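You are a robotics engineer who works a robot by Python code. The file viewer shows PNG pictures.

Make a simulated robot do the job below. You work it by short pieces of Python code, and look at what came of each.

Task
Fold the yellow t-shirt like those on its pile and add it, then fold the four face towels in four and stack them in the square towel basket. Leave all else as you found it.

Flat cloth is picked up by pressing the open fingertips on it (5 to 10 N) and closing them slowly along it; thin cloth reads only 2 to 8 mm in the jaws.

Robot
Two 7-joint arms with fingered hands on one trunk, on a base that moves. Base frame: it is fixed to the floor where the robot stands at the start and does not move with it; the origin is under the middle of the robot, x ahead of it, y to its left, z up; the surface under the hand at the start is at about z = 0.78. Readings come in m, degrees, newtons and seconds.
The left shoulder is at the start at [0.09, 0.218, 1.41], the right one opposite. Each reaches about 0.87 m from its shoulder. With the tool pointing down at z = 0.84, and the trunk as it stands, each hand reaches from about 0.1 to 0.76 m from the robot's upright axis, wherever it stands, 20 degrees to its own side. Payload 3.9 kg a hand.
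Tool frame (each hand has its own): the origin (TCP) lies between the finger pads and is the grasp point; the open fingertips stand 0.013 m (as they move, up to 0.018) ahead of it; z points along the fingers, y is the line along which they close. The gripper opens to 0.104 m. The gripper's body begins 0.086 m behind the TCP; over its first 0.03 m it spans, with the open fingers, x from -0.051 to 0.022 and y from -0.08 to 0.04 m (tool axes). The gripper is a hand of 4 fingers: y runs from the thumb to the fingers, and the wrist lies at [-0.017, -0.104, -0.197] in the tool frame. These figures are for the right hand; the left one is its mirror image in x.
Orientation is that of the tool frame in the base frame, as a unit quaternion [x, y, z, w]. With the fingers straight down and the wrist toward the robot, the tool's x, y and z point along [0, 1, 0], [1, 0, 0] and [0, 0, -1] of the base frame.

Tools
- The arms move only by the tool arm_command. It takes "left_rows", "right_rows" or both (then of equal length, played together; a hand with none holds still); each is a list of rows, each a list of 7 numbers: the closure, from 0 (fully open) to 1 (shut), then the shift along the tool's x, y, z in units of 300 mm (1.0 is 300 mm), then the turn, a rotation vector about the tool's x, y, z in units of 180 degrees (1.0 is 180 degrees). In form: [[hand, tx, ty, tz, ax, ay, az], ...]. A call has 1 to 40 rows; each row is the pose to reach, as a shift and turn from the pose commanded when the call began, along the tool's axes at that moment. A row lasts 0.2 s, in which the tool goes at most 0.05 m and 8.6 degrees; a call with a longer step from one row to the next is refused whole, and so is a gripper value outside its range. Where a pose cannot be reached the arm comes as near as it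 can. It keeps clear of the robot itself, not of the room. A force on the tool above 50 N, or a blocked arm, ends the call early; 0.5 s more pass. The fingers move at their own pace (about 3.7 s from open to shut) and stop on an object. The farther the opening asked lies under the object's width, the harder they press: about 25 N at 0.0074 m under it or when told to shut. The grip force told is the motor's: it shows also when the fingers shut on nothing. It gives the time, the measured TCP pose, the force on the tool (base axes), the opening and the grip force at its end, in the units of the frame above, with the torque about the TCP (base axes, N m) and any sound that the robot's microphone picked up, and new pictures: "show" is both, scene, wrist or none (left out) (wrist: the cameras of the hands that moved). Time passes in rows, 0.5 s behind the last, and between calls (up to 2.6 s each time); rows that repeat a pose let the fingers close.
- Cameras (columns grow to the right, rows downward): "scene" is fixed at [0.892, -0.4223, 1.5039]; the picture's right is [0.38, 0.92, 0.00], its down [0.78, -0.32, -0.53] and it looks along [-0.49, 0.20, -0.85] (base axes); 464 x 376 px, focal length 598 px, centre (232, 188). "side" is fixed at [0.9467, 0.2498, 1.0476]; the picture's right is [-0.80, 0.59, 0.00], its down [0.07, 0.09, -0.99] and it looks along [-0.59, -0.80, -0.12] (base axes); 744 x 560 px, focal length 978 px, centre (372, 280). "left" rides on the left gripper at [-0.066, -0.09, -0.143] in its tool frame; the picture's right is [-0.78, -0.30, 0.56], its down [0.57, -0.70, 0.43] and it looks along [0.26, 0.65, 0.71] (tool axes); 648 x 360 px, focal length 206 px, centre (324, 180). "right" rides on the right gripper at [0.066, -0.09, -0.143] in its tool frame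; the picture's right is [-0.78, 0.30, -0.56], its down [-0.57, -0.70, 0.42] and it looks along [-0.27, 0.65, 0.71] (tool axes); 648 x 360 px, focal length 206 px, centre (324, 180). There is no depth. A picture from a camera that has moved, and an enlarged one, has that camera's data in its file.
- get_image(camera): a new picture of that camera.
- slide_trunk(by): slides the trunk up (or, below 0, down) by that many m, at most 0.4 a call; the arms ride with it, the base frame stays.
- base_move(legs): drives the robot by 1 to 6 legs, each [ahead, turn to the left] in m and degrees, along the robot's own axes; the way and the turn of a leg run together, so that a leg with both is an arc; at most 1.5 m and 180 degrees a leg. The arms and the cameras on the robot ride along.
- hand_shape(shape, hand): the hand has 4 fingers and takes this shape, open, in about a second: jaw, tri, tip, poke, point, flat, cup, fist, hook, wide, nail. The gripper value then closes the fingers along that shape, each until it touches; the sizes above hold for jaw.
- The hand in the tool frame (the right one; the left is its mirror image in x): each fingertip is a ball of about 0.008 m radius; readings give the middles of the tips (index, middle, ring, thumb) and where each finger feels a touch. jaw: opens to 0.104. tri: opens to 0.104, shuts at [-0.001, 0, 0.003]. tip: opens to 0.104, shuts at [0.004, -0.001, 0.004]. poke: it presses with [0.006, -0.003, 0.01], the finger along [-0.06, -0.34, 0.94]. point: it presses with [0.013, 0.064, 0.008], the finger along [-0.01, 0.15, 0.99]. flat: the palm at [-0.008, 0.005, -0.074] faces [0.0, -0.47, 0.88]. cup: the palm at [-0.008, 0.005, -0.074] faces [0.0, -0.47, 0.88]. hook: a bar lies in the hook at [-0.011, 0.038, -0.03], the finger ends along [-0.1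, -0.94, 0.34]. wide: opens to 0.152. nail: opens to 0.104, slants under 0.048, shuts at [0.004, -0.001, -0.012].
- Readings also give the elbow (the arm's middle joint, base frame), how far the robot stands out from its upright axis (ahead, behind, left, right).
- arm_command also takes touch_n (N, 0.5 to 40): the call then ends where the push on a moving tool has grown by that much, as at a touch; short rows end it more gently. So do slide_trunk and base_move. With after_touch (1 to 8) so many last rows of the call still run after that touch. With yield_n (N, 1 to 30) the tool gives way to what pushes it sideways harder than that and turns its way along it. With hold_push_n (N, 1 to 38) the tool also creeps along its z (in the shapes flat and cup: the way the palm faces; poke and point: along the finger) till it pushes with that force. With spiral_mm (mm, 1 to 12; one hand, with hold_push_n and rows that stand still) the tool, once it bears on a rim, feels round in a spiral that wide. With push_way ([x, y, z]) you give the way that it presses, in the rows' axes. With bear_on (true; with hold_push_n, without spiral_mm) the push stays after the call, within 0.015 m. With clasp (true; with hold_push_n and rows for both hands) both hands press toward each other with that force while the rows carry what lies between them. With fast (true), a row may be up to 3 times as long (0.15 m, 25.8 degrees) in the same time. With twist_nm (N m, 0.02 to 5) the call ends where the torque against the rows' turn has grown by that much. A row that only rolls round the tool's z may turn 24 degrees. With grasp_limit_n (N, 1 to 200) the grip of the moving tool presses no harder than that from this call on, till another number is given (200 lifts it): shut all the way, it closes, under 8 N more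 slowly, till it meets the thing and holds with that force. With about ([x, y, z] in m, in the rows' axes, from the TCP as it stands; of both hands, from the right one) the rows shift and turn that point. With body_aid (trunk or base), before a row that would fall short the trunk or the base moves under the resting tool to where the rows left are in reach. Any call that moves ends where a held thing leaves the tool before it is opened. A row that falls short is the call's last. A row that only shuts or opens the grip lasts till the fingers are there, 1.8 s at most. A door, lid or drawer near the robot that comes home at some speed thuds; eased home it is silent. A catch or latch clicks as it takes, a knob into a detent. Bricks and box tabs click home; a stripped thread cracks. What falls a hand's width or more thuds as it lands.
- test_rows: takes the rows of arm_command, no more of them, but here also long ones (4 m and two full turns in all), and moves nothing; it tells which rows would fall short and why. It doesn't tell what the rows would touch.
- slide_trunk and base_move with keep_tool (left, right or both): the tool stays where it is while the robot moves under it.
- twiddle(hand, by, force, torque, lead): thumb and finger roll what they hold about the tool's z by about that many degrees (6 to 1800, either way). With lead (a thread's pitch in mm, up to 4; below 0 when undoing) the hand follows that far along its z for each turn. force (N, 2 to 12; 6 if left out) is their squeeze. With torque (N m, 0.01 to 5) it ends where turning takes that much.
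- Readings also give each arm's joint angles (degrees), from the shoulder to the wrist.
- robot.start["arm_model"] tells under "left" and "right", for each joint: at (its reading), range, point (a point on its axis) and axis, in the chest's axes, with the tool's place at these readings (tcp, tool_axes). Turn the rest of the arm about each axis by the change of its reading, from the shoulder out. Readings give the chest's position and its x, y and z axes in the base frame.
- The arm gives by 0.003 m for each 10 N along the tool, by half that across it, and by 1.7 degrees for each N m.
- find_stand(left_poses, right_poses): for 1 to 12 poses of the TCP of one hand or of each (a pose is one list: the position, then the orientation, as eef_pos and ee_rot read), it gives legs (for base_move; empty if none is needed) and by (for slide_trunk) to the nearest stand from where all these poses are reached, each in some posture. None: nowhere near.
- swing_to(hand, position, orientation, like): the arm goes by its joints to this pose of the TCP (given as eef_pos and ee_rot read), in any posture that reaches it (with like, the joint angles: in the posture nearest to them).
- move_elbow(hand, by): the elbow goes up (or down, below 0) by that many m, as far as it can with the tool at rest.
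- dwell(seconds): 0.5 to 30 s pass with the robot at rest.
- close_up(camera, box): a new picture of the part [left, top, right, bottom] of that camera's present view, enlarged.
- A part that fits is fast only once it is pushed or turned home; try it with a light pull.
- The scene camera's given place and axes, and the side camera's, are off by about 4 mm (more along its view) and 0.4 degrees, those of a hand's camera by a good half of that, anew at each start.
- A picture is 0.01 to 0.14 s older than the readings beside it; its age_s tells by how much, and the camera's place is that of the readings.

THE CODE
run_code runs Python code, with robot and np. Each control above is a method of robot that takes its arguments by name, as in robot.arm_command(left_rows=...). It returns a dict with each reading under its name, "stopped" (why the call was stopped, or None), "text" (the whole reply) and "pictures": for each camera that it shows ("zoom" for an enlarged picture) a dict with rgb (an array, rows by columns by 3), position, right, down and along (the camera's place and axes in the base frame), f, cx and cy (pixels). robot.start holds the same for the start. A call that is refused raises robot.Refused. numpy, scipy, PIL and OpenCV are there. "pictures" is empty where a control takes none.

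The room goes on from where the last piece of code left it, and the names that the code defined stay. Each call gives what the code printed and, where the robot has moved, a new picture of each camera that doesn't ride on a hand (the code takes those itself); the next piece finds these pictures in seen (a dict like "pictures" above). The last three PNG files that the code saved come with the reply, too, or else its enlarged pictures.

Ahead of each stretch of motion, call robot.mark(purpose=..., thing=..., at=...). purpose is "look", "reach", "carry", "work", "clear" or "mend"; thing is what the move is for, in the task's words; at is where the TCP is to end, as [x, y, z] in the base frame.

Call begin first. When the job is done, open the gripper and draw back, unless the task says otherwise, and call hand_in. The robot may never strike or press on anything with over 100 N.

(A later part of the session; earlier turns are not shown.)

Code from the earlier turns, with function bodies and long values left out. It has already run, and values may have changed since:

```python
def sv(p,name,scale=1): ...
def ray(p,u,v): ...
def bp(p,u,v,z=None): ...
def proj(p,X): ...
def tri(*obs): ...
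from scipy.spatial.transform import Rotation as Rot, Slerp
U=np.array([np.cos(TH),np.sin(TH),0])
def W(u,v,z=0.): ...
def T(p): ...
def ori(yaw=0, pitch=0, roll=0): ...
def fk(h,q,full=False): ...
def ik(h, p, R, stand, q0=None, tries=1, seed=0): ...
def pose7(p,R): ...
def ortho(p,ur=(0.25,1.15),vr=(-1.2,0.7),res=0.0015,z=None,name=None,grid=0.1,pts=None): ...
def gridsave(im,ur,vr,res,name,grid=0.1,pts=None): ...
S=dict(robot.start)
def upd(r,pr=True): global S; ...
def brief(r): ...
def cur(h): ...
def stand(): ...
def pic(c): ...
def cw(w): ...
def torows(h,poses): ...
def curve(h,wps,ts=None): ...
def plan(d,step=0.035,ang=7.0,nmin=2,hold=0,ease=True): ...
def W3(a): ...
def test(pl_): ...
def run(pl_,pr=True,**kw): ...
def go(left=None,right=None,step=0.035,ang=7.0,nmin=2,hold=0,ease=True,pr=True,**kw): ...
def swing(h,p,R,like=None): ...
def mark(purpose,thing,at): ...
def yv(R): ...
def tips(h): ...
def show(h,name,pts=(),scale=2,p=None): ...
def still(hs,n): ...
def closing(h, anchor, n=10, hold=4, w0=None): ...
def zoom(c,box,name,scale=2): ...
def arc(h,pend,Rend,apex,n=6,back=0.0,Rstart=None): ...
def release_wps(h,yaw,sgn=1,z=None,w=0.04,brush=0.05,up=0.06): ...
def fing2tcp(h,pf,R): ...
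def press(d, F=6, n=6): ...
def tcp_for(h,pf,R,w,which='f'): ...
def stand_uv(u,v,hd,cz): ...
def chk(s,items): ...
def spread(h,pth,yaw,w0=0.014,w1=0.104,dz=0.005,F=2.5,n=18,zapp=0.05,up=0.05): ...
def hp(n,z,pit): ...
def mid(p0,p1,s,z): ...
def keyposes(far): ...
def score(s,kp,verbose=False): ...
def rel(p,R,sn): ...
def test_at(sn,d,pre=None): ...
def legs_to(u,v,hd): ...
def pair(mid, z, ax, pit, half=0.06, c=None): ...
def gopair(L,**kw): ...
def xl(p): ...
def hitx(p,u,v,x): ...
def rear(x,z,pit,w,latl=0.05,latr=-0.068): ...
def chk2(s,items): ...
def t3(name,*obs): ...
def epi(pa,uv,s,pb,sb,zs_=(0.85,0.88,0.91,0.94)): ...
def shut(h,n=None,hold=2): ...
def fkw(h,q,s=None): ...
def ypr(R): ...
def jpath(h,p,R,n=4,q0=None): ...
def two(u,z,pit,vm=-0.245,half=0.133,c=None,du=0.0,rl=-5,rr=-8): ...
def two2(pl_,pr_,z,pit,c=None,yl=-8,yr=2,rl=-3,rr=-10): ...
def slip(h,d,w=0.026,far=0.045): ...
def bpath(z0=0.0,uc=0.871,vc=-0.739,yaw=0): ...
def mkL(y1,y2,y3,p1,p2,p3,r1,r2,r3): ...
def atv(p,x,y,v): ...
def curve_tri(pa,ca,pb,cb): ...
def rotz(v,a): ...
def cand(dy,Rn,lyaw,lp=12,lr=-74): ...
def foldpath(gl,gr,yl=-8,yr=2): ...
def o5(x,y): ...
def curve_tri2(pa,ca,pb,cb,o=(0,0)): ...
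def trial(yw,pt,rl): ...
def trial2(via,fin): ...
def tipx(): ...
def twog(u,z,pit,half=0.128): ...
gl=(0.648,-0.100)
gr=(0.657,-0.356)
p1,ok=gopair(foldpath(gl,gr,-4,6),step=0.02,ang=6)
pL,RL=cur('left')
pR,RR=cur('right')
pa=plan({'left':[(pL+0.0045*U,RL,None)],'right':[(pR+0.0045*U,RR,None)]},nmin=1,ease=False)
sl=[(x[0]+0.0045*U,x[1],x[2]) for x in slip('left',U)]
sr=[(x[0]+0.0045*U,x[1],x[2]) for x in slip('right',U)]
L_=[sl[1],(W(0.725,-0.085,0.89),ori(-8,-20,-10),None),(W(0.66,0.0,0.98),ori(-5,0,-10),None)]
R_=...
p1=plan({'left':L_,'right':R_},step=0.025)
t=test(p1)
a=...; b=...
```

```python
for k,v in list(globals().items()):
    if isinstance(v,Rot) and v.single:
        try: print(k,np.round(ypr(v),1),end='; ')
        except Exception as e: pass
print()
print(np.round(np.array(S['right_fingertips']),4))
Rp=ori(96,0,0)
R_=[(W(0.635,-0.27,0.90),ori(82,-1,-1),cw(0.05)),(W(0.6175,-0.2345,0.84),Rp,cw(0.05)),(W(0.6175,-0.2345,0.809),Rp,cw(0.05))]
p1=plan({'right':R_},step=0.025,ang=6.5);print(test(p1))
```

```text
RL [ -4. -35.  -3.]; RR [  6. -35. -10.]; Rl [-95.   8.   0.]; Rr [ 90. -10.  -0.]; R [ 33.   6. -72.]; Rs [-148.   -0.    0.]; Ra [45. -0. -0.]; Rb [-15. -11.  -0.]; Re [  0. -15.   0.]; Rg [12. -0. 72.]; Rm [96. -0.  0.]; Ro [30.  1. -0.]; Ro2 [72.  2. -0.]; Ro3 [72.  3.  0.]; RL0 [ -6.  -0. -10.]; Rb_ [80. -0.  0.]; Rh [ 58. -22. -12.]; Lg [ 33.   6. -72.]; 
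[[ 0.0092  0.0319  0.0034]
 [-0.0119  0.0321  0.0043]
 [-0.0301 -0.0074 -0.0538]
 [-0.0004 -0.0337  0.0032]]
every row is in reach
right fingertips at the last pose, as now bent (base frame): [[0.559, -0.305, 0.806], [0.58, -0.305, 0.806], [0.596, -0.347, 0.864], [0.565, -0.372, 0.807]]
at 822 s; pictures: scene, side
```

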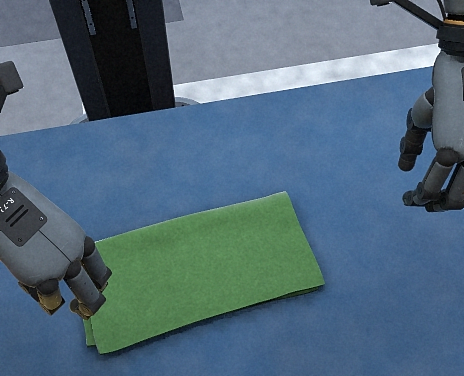

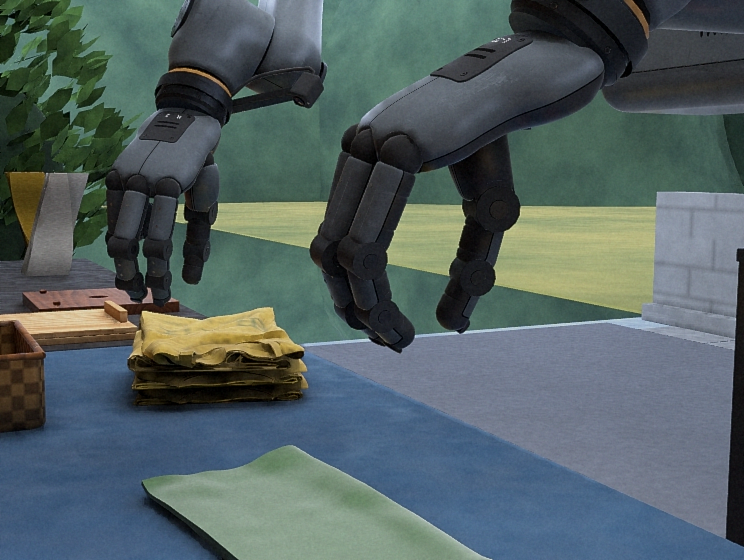

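```python
mark('reach','green face towel',W(0.6175,-0.2345,0.795))
r=run(p1)
r=go(right=[(W(0.6175,-0.2345,0.785),Rp,None)],step=0.004,ease=False,touch_n=4)
print(S.get('right_touch'),np.round([T(x) for x in tips('right')],3))
s_=pic('scene');ortho(s_,ur=(0.48,0.80),vr=(-0.45,-0.03),res=0.0005,z=0.785,name='o.png',grid=0.02)
b=pic('right');sv(b,'r.png',2);a=pic('left');sv(a,'l.png',2)
```

```text
t=824.3 stop=None
 l uvz=[ 6.598e-01 -1.000e-04  9.797e-01] F=[-0.5  0.4  0. ] w=0.0263 g=0.1 q=[ 14  60 -20 112  51 -59  34]
 r uvz=[ 0.6164 -0.234   0.8094] F=[ 0.2 -0.1  0.5] w=0.0490 g=0.1 q=[ 69  25 -91  70 114 -38 -57]
t=825.7 stop=stopped in row 5 (right hand): the force on the tool changed by as much as was asked; the commanded pose now lies on the row's line, as far along as the tool got
 l uvz=[ 6.594e-01 -3.000e-04  9.798e-01] F=[-0.4  0.4  0.1] w=0.0263 g=0.1 q=[ 14  60 -20 112  51 -59  34]
 r uvz=[ 0.6175 -0.2338  0.8015] F=[ 0.2 -0.4  2.2] w=0.0497 g=0.0 q=[ 68  24 -90  68 114 -38 -58]
  off right [-0.      0.0007  0.0165] 0.2
[None, None, None, [0.0038, -0.035, 0.0129]] [[ 0.605 -0.203  0.798]
 [ 0.626 -0.201  0.797]
 [ 0.648 -0.238  0.855]
 [ 0.621 -0.267  0.798]]
at 826 s; pictures: scene, side, o.png, r.png, l.png
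```

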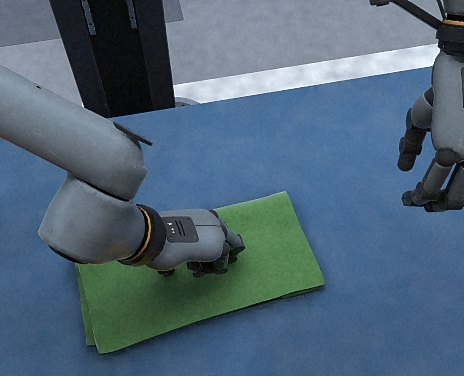

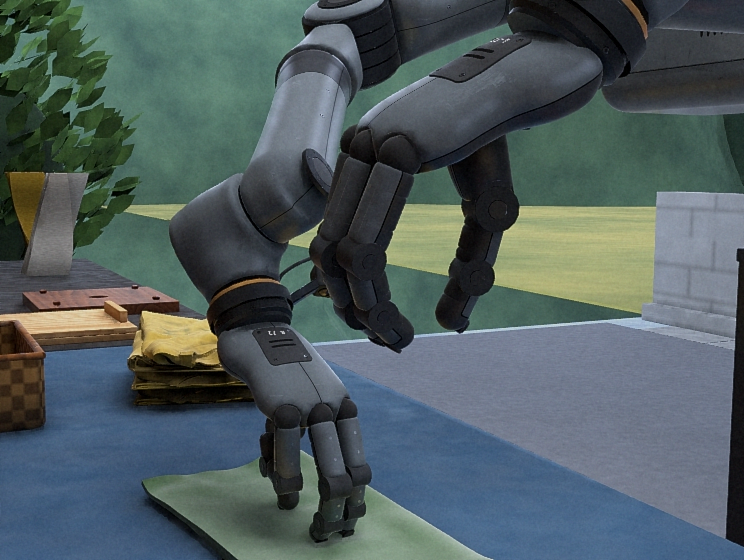

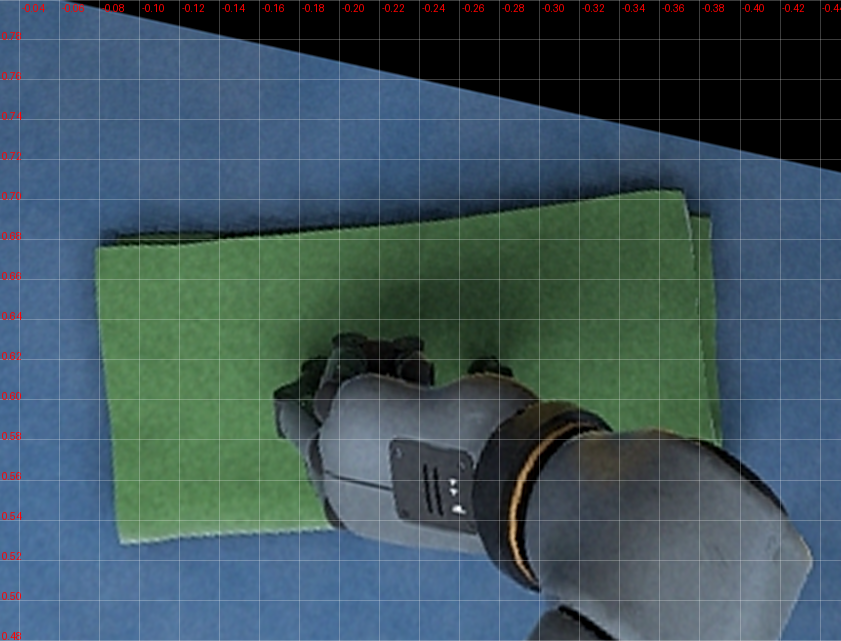

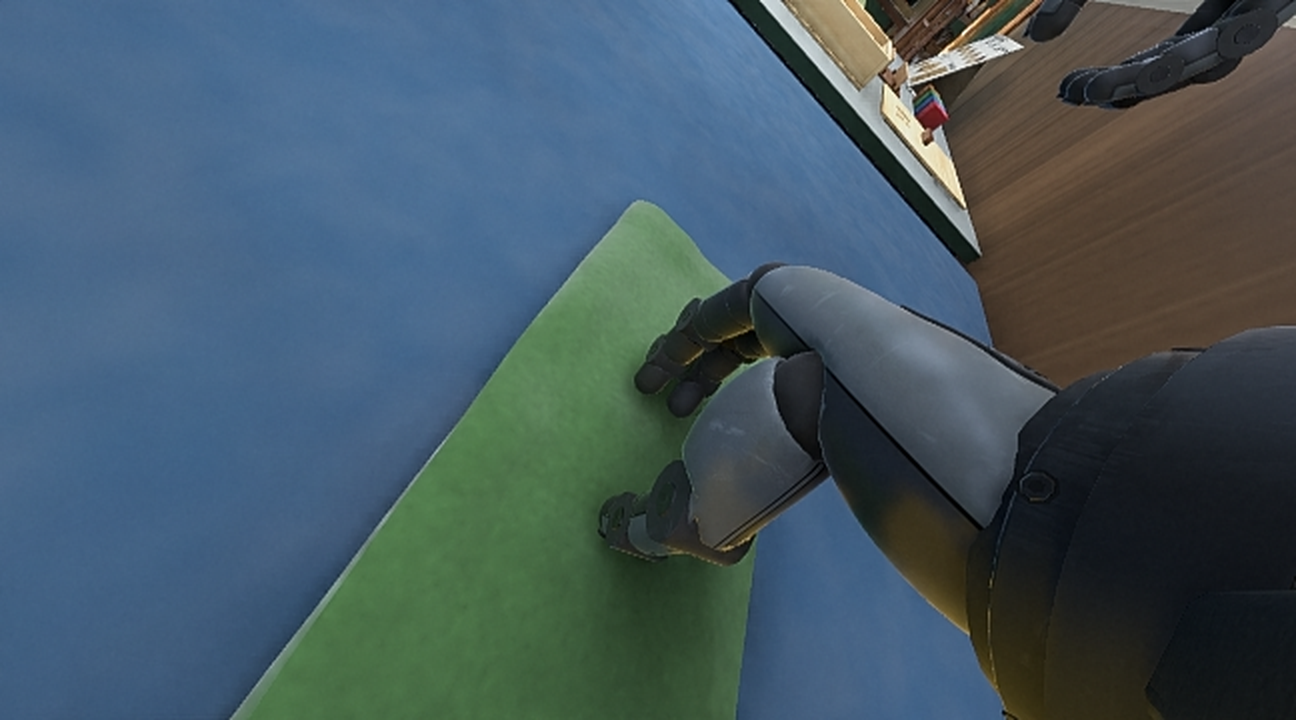

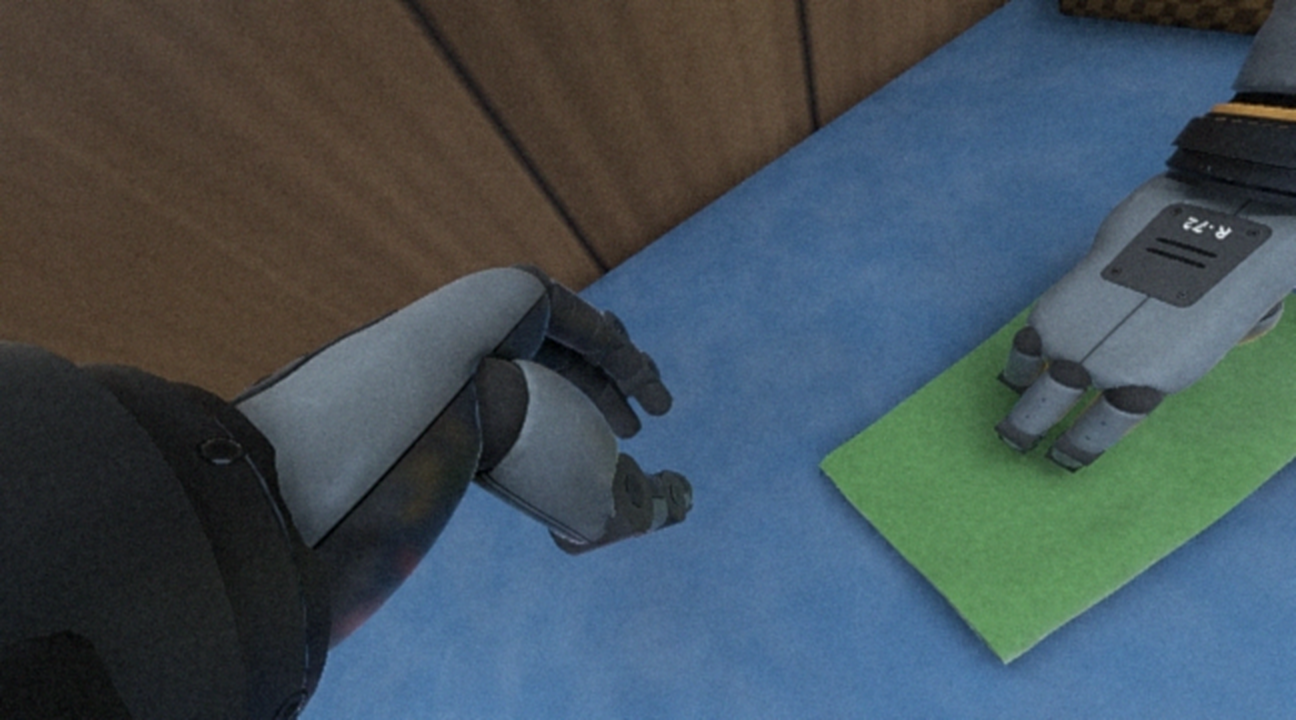

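```python
mark('work','green face towel',W(0.6175,-0.2345,0.797))
r=run({'right':closing('right',0,13,4)},hold_push_n=7)
print(S.get('right_touch'))
s_=pic('scene');ortho(s_,ur=(0.48,0.80),vr=(-0.45,-0.03),res=0.0005,z=0.785,name='o.png',grid=0.02)
b=pic('right');sv(b,'r.png',2);zd=zoom('side',(120,400,520,560),'zd.png',1.5)
```

```text
t=831.0 stop=None
 l uvz=[ 6.593e-01 -2.000e-04  9.800e-01] F=[-0.3  0.  -0.1] w=0.0263 g=0.0 q=[ 14  60 -20 112  51 -59  34]
 r uvz=[ 0.6179 -0.2335  0.7986] F=[ 1.  -0.4  7. ] w=0.0122 g=25.3 q=[ 67  24 -90  67 114 -38 -59]
[None, None, None, [0.0038, -0.035, 0.0129]]
at 831 s; pictures: scene, side, o.png, r.png, zd.png
```

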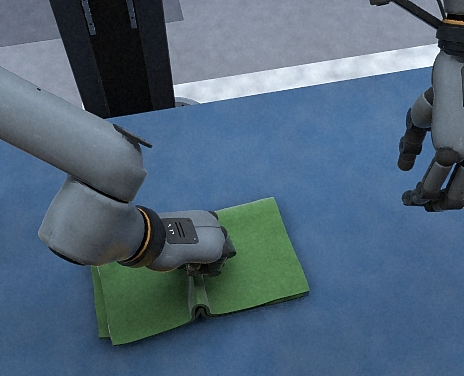

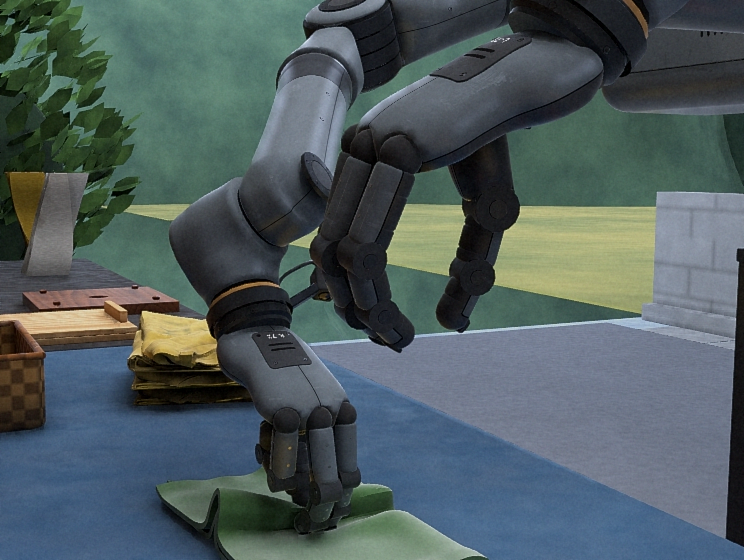

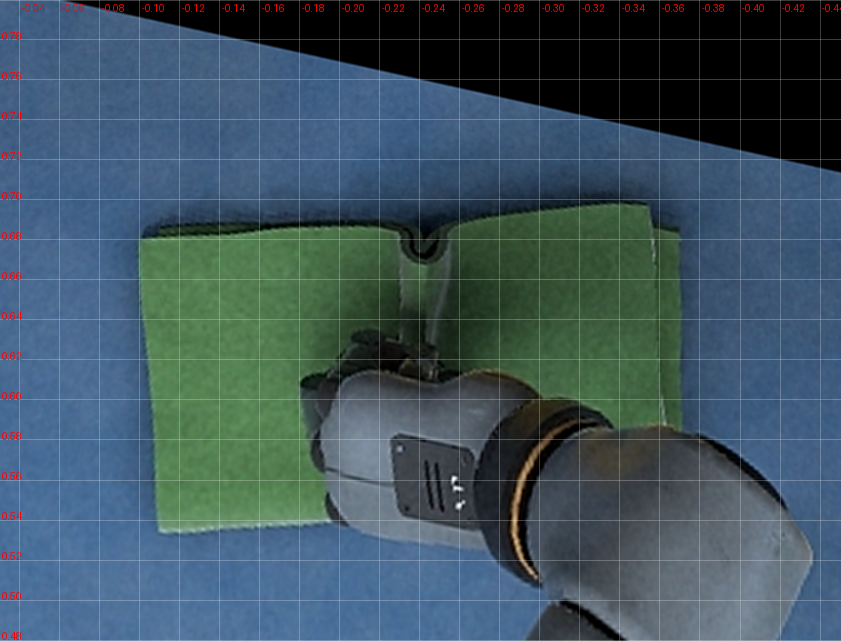

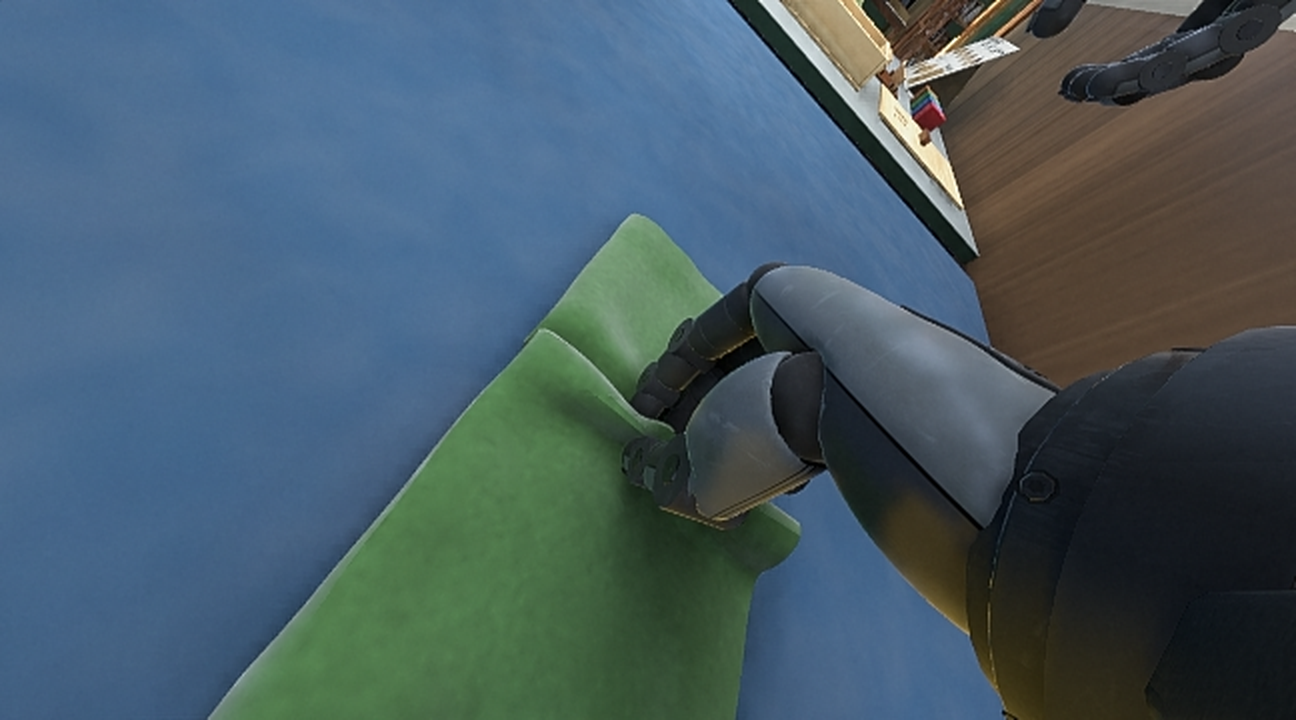

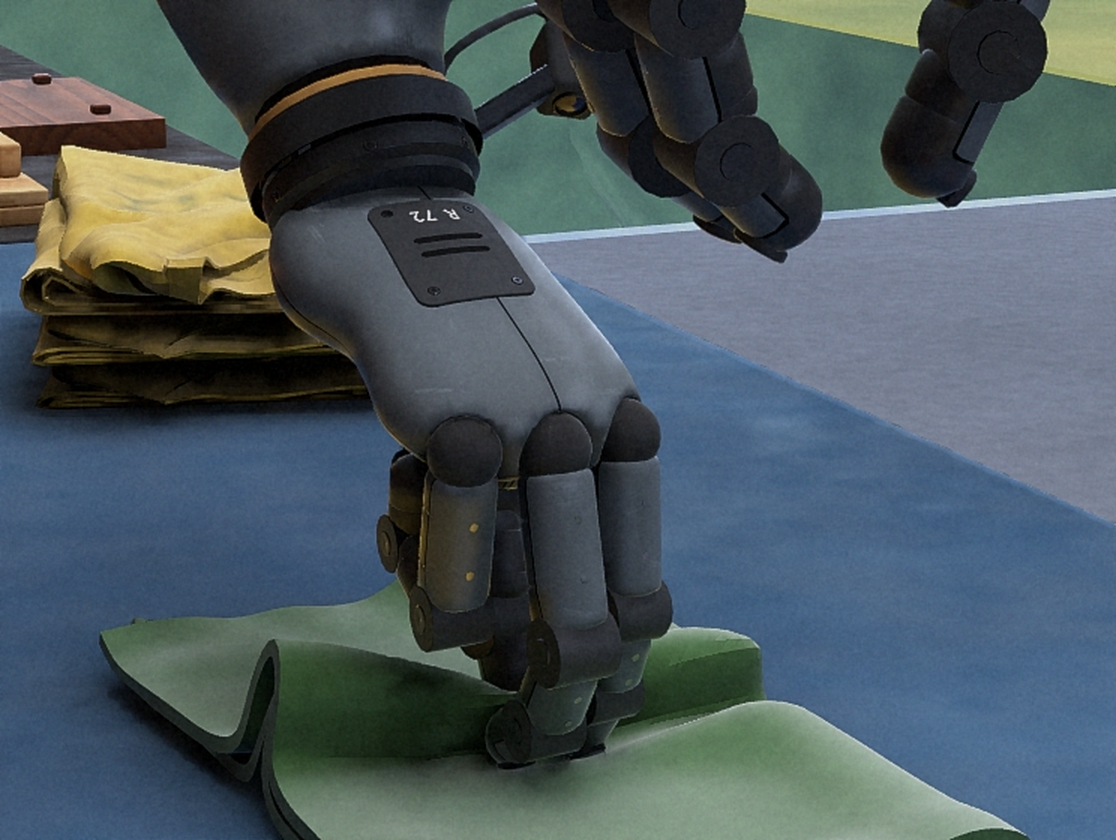

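```python
d_=zd;a=pic('left');sv(a,'l.png',2)
zs=zoom('scene',(140,270,260,360),'zs.png',2)
t3('near ridge',(b,545,328,2),(zd,750,640,1.5))
t3('far ridge r+d',(b,800,530,2),(zd,272,645,1.5))
t3('far ridge s+d',(s_,201,307,1),(zd,272,645,1.5))
ortho(b,ur=(0.48,0.80),vr=(-0.45,-0.03),res=0.0005,z=0.79,name='or.png',grid=0.02);
```

```text
near ridge [ 0.557 -0.225  0.804] 4.1
far ridge r+d [ 0.691 -0.232  0.821] 2.2
far ridge s+d [ 0.687 -0.241  0.818] 2.0
at 831 s; pictures: l.png, zs.png, or.png
```

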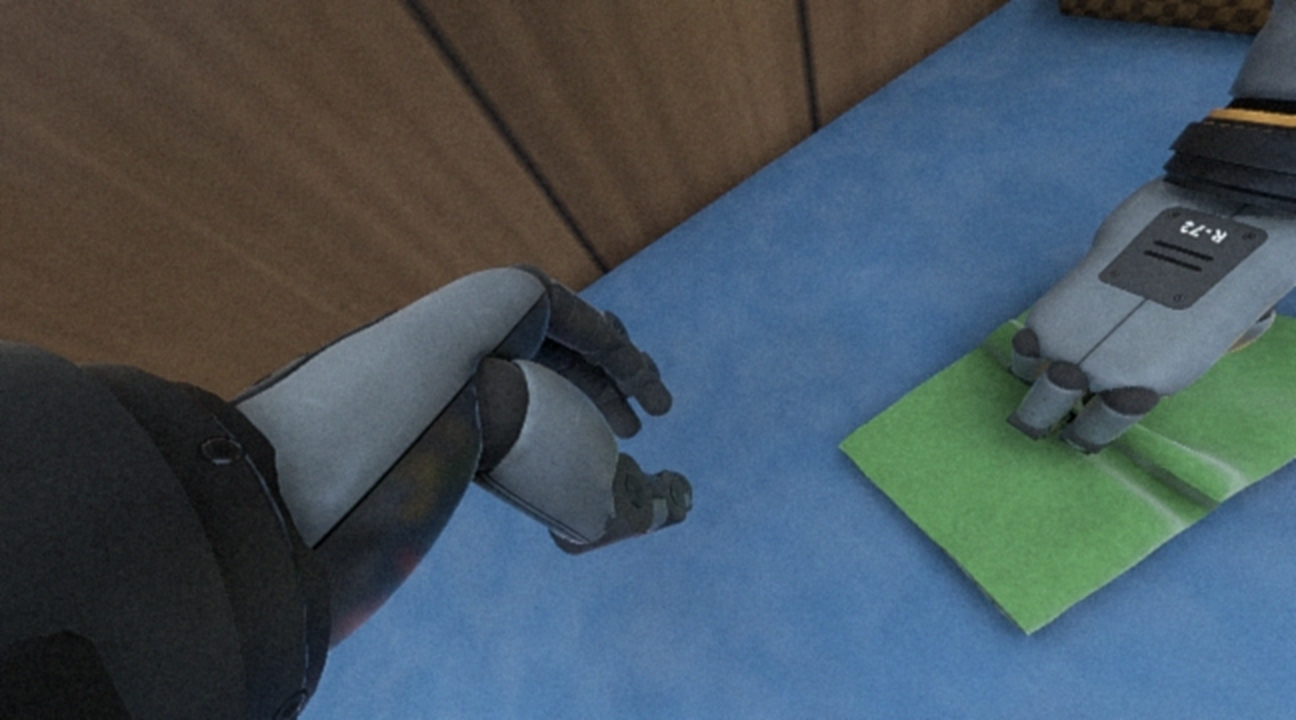

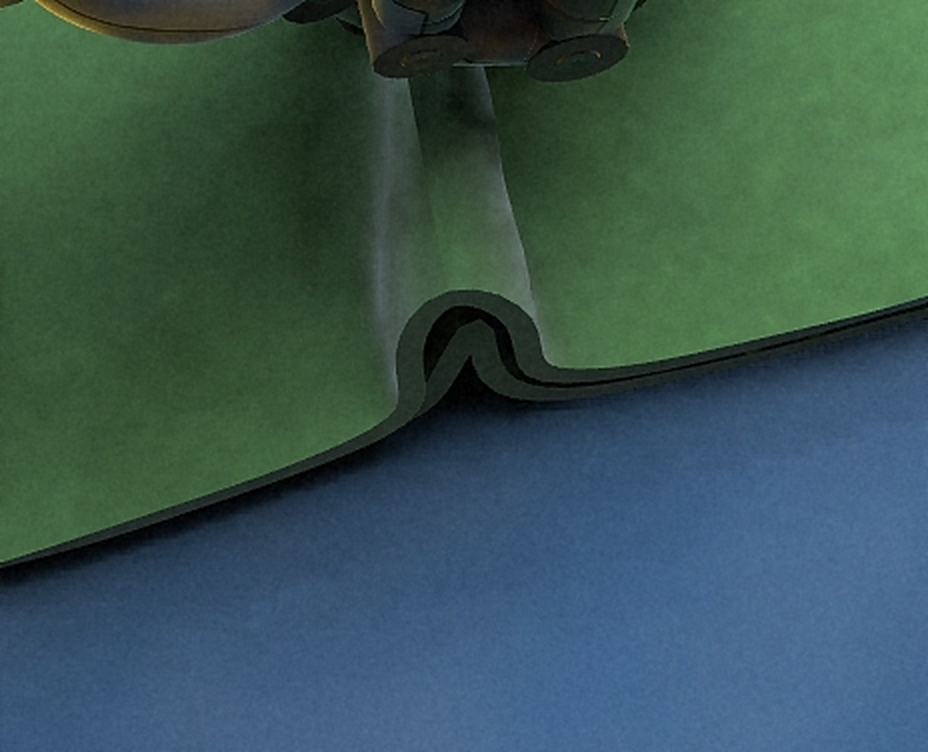

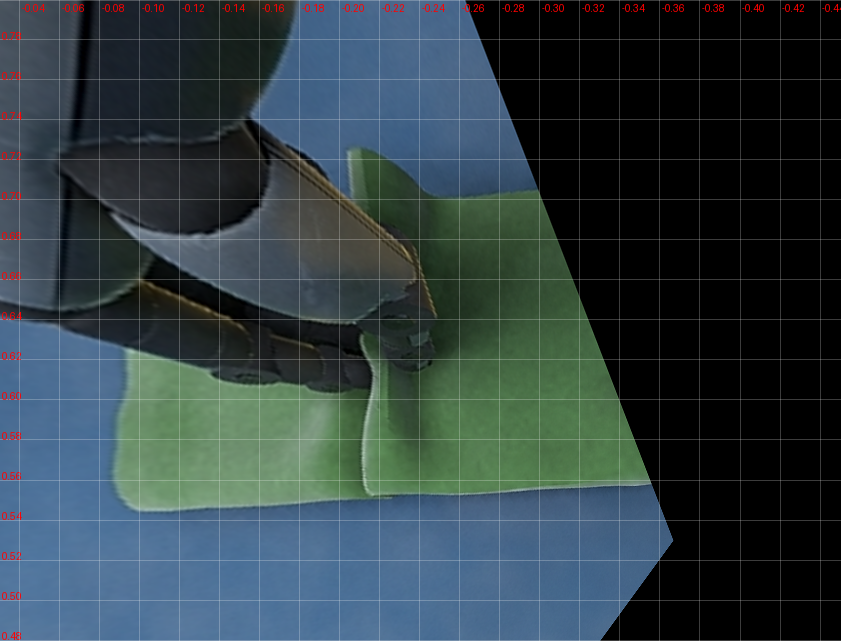

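```python
pR,RR=cur('right')
R_=[(W(0.6178,-0.2336,0.87),Rp,None),(W(0.615,-0.237,0.965),Rp,None)]
p1=plan({'right':R_},step=0.016);t=test(p1);print(t[:40])
if t.startswith('every'):
    mark('carry','green face towel',R_[-1][0])
    r=run(p1)
    b=pic('right');sv(b,'r.png',2);a=pic('left');sv(a,'l.png',2);zd=zoom('side',(150,230,480,520),'zd.png',1.5)
```

```text
every row is in reach
right fingertips a
t=833.8 stop=None
 l uvz=[ 6.598e-01 -1.000e-04  9.796e-01] F=[-0.6  0.  -0.1] w=0.0263 g=0.1 q=[ 14  60 -20 112  51 -60  34]
 r uvz=[ 0.6149 -0.237   0.9614] F=[ 0.   0.  -0.1] w=0.0076 g=25.0 q=[ 83  40 -89  91 115 -42 -42]
  off right [-0.0001 -0.     -0.0036] 0.3
at 835 s; pictures: scene, side, r.png, l.png, zd.png
```

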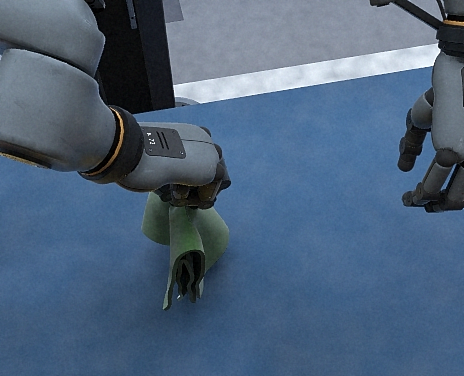

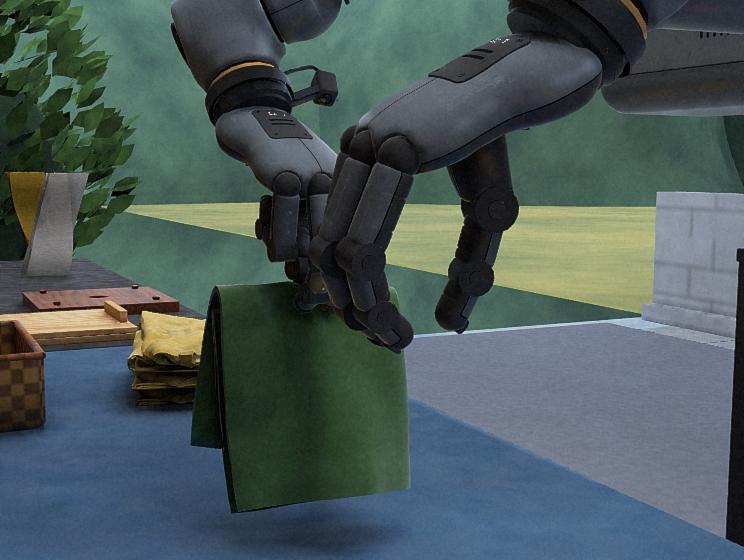

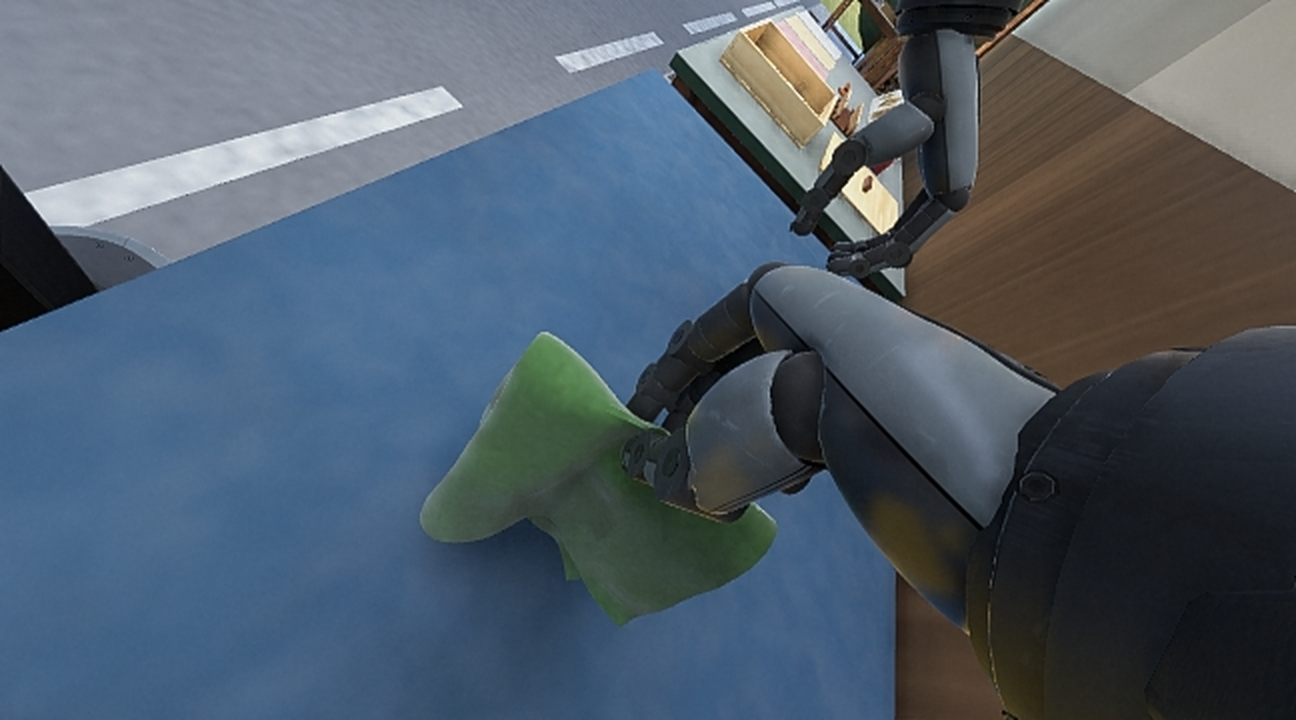

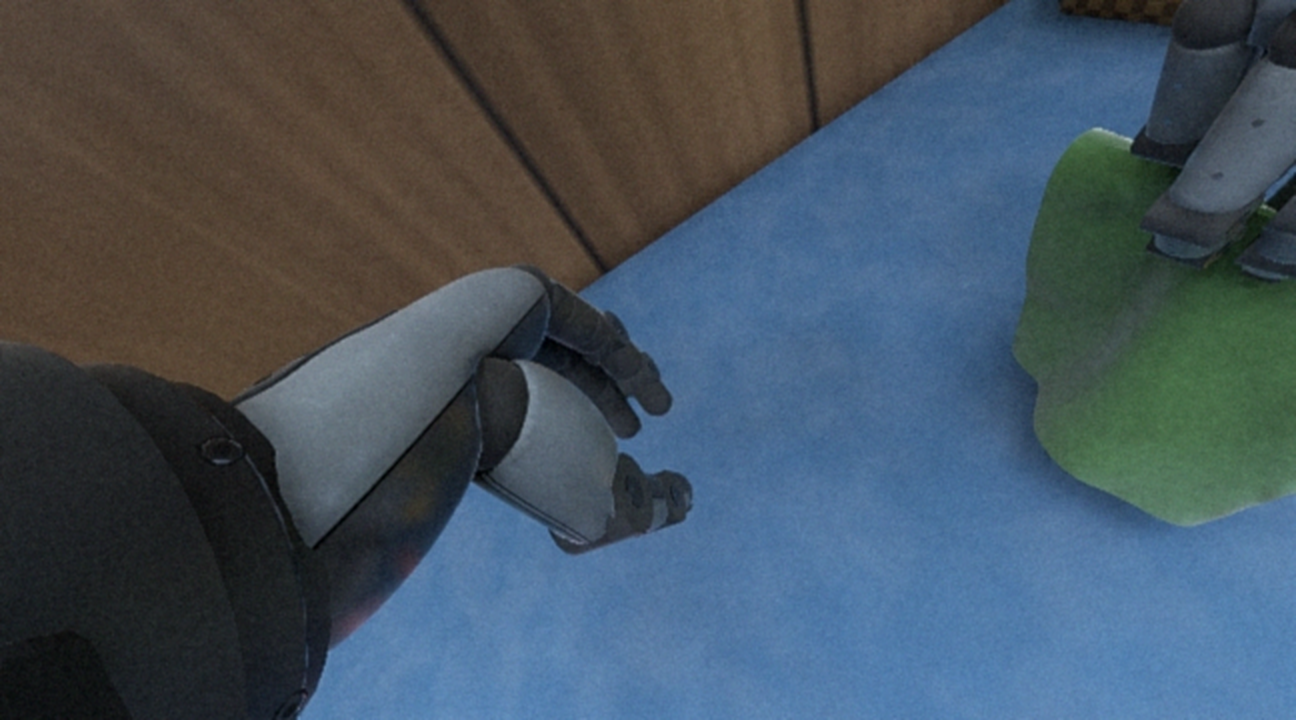

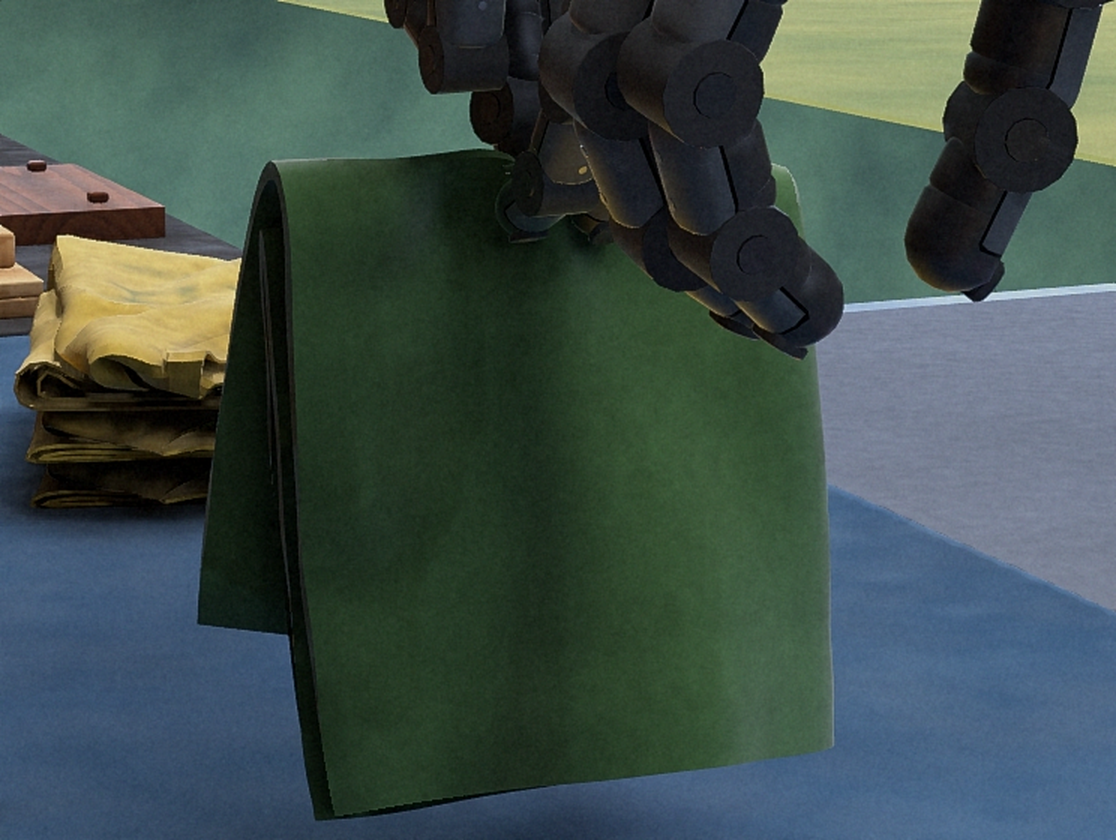

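```python
zs=zoom('scene',(130,220,250,320),'zs.png',2);zd=zoom('side',(150,230,480,520),'zd.png',1.5);zr=zoom('right',(190,150,400,330),'zr.png',2)
```

```text
at 836 s; pictures: zs.png, zd.png, zr.png
```

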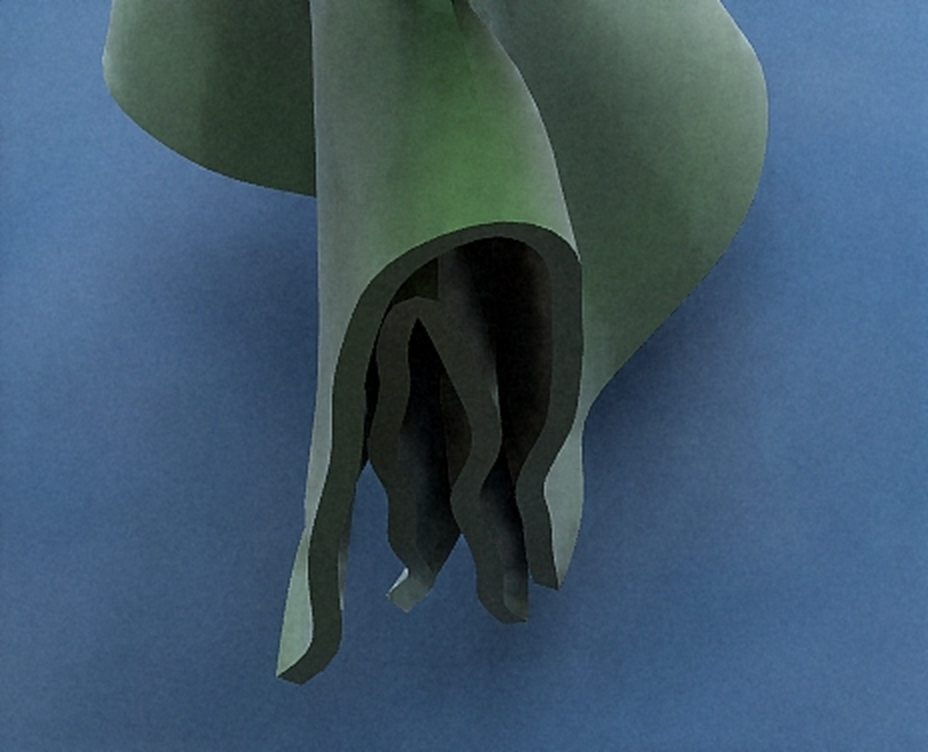

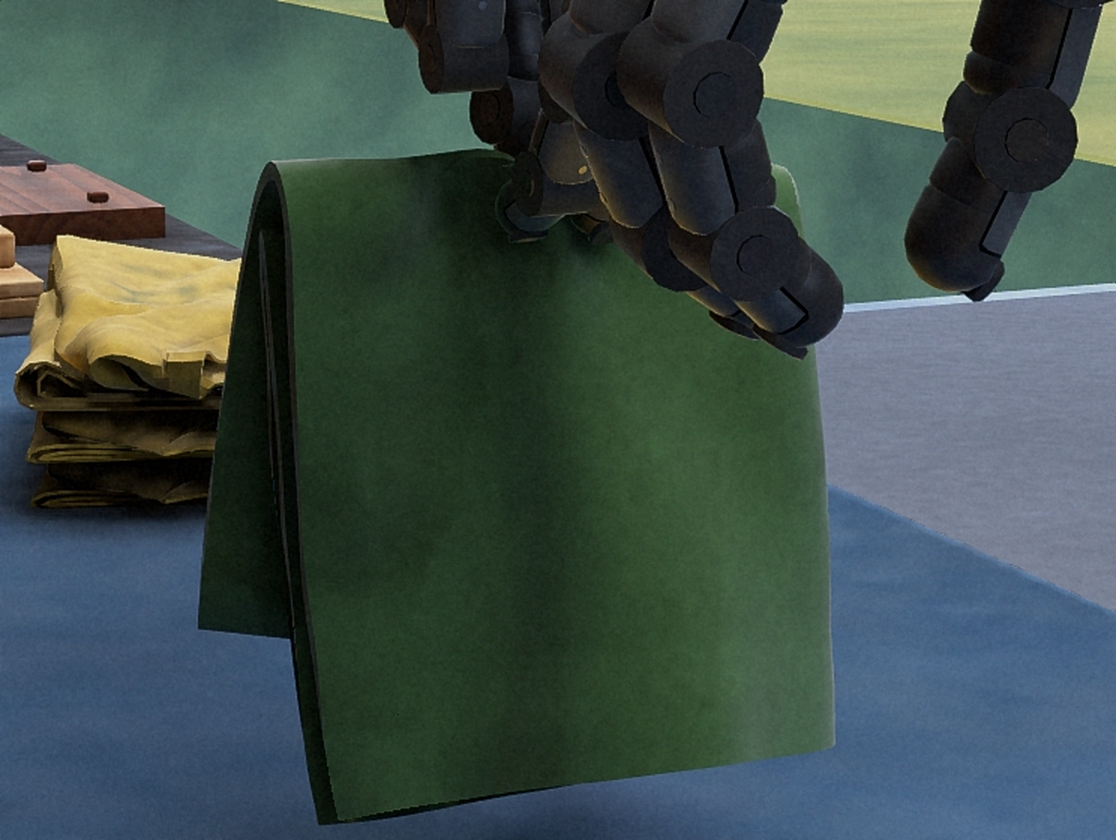

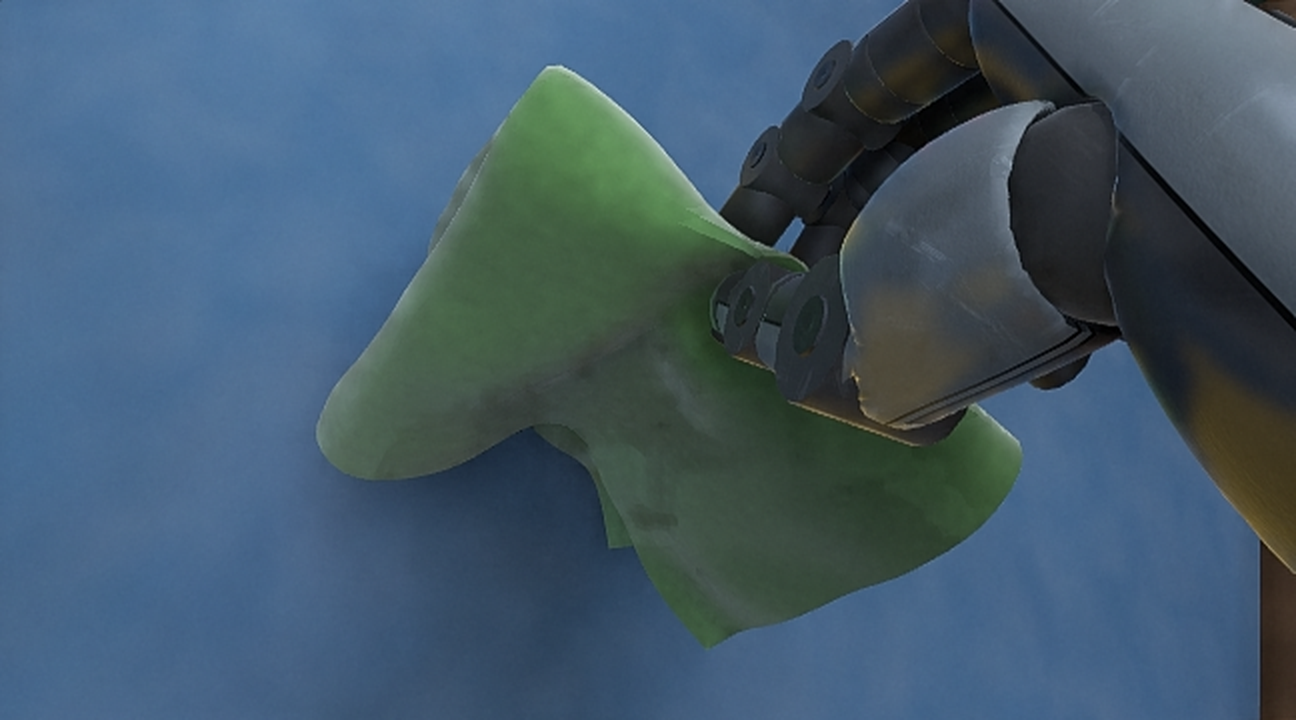

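```python
A=t3('outer right',(zs,290,680,2),(zd,199,629,1.5))
B=t3('outer left',(zs,548,586,2),(zd,340,820,1.5))
Cc=t3('inner left',(zs,516,621,2),(zd,320,824,1.5))
t3('outer right s+r',(zs,290,680,2),(zr,710,647,2))
t3('inner right s+r',(zs,398,603,2),(zr,610,547,2))
t3('ridge far',(zs,490,225,2),(zd,272,162,1.5))
t3('ridge near r+d',(zr,555,67,2),(zd,785,168,1.5))
t3('ridge far r+d',(zr,1018,445,2),(zd,272,162,1.5))
```

```text
outer right [ 0.693 -0.281  0.84 ] 7.8
outer left [ 0.67  -0.238  0.8  ] 7.7
inner left [ 0.674 -0.244  0.797] 6.7
outer right s+r [ 0.695 -0.277  0.856] 8.4
inner right s+r [ 0.669 -0.26   0.813] 7.3
ridge far [ 0.684 -0.241  0.964] 6.6
ridge near r+d [ 0.554 -0.224  0.957] 4.0
ridge far r+d [ 0.69  -0.228  0.966] 1.7
at 836 s; pictures: none, as the robot has not moved
```

```python
R_=[(W(0.605,-0.30,1.02),ori(78,0,0),None),(W(0.575,-0.50,1.055),ori(40,0,0),None),(W(0.532,-0.736,1.06),ori(5,0,0),None)]
L_=[(W(0.62,0.005,0.995),ori(-5,3,-10),cw(0.045)),(W(0.54,0.015,1.02),ori(-5,8,-10),cw(0.075)),(W(0.46,0.025,1.04),ori(-5,12,-10),cw(0.10))]
p1=plan({'left':L_,'right':R_},step=0.028,ang=5.5);t=test(p1);print(len(p1['right']),t[:200])
if t.startswith('every'):
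    mark('carry','green face towel',W(0.922,-0.736,0.875))
    r=run(p1)
    b=pic('right');sv(b,'r.png',2);zd=zoom('side',(100,150,400,420),'zd.png',1.5)
    print(stand())
```

```text
21 left hand would fall short: row 18, 19, 20, 21 (row 18: joint 1, 4 at its end (1 is at the shoulder); short by 0.006 m and 0.0 degrees; another posture of the arm reaches the last pose; with body_aid
at 836 s; pictures: scene, side
```

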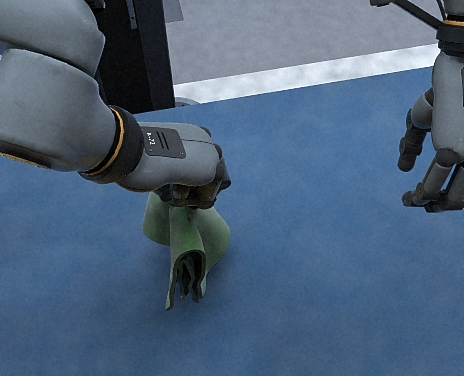

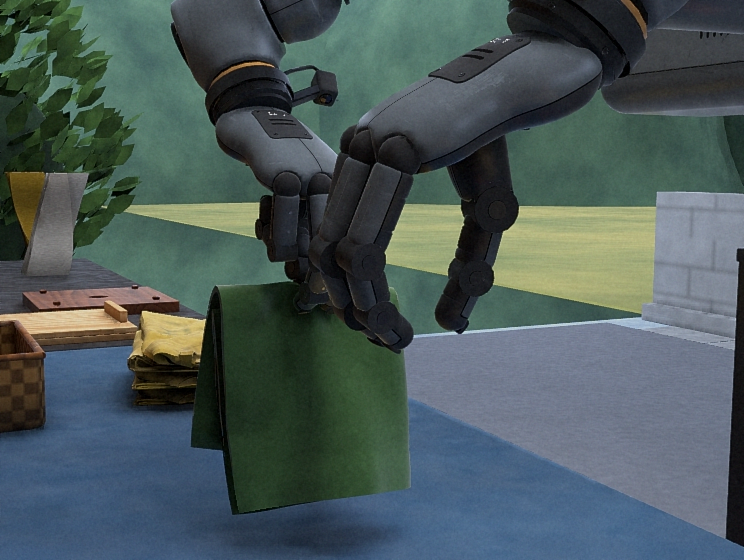

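```python
L_=[(W(0.63,0.005,0.987),ori(-5,0,-10),cw(0.045)),(W(0.585,0.015,0.995),ori(-5,0,-10),cw(0.075)),(W(0.54,0.025,1.0),ori(-5,0,-10),cw(0.10))]
p1=plan({'left':L_,'right':R_},step=0.028,ang=5.5);t=test(p1);print(len(p1['right']),t[:200])
if t.startswith('every'):
    mark('carry','green face towel',W(0.922,-0.736,0.875))
    r=run(p1)
    b=pic('right');sv(b,'r.png',2);zd=zoom('side',(100,150,400,420),'zd.png',1.5)
    print(stand())
```

```text
21 every row is in reach
left fingertips at the last pose, as now bent (base frame): [[0.554, -0.083, 0.998], [0.559, -0.064, 0.994], [0.564, -0.045, 0.995], [0.514, -0.064, 0.997]]
right fingertips at t
t=840.3 stop=None
 l uvz=[0.5399 0.0243 1.0007] F=[-0.4 -0.1  0.4] w=0.0976 g=0.0 q=[-18  68   3 134  54 -57  35]
 r uvz=[ 0.531  -0.7364  1.059 ] F=[-0.3  0.2  0. ] w=0.0043 g=25.4 q=[  92  128 -114  132   75  -33   24]
(0.0231, -0.3032, -9.8, 1.2773)
at 841 s; pictures: scene, side, r.png, zd.png
```

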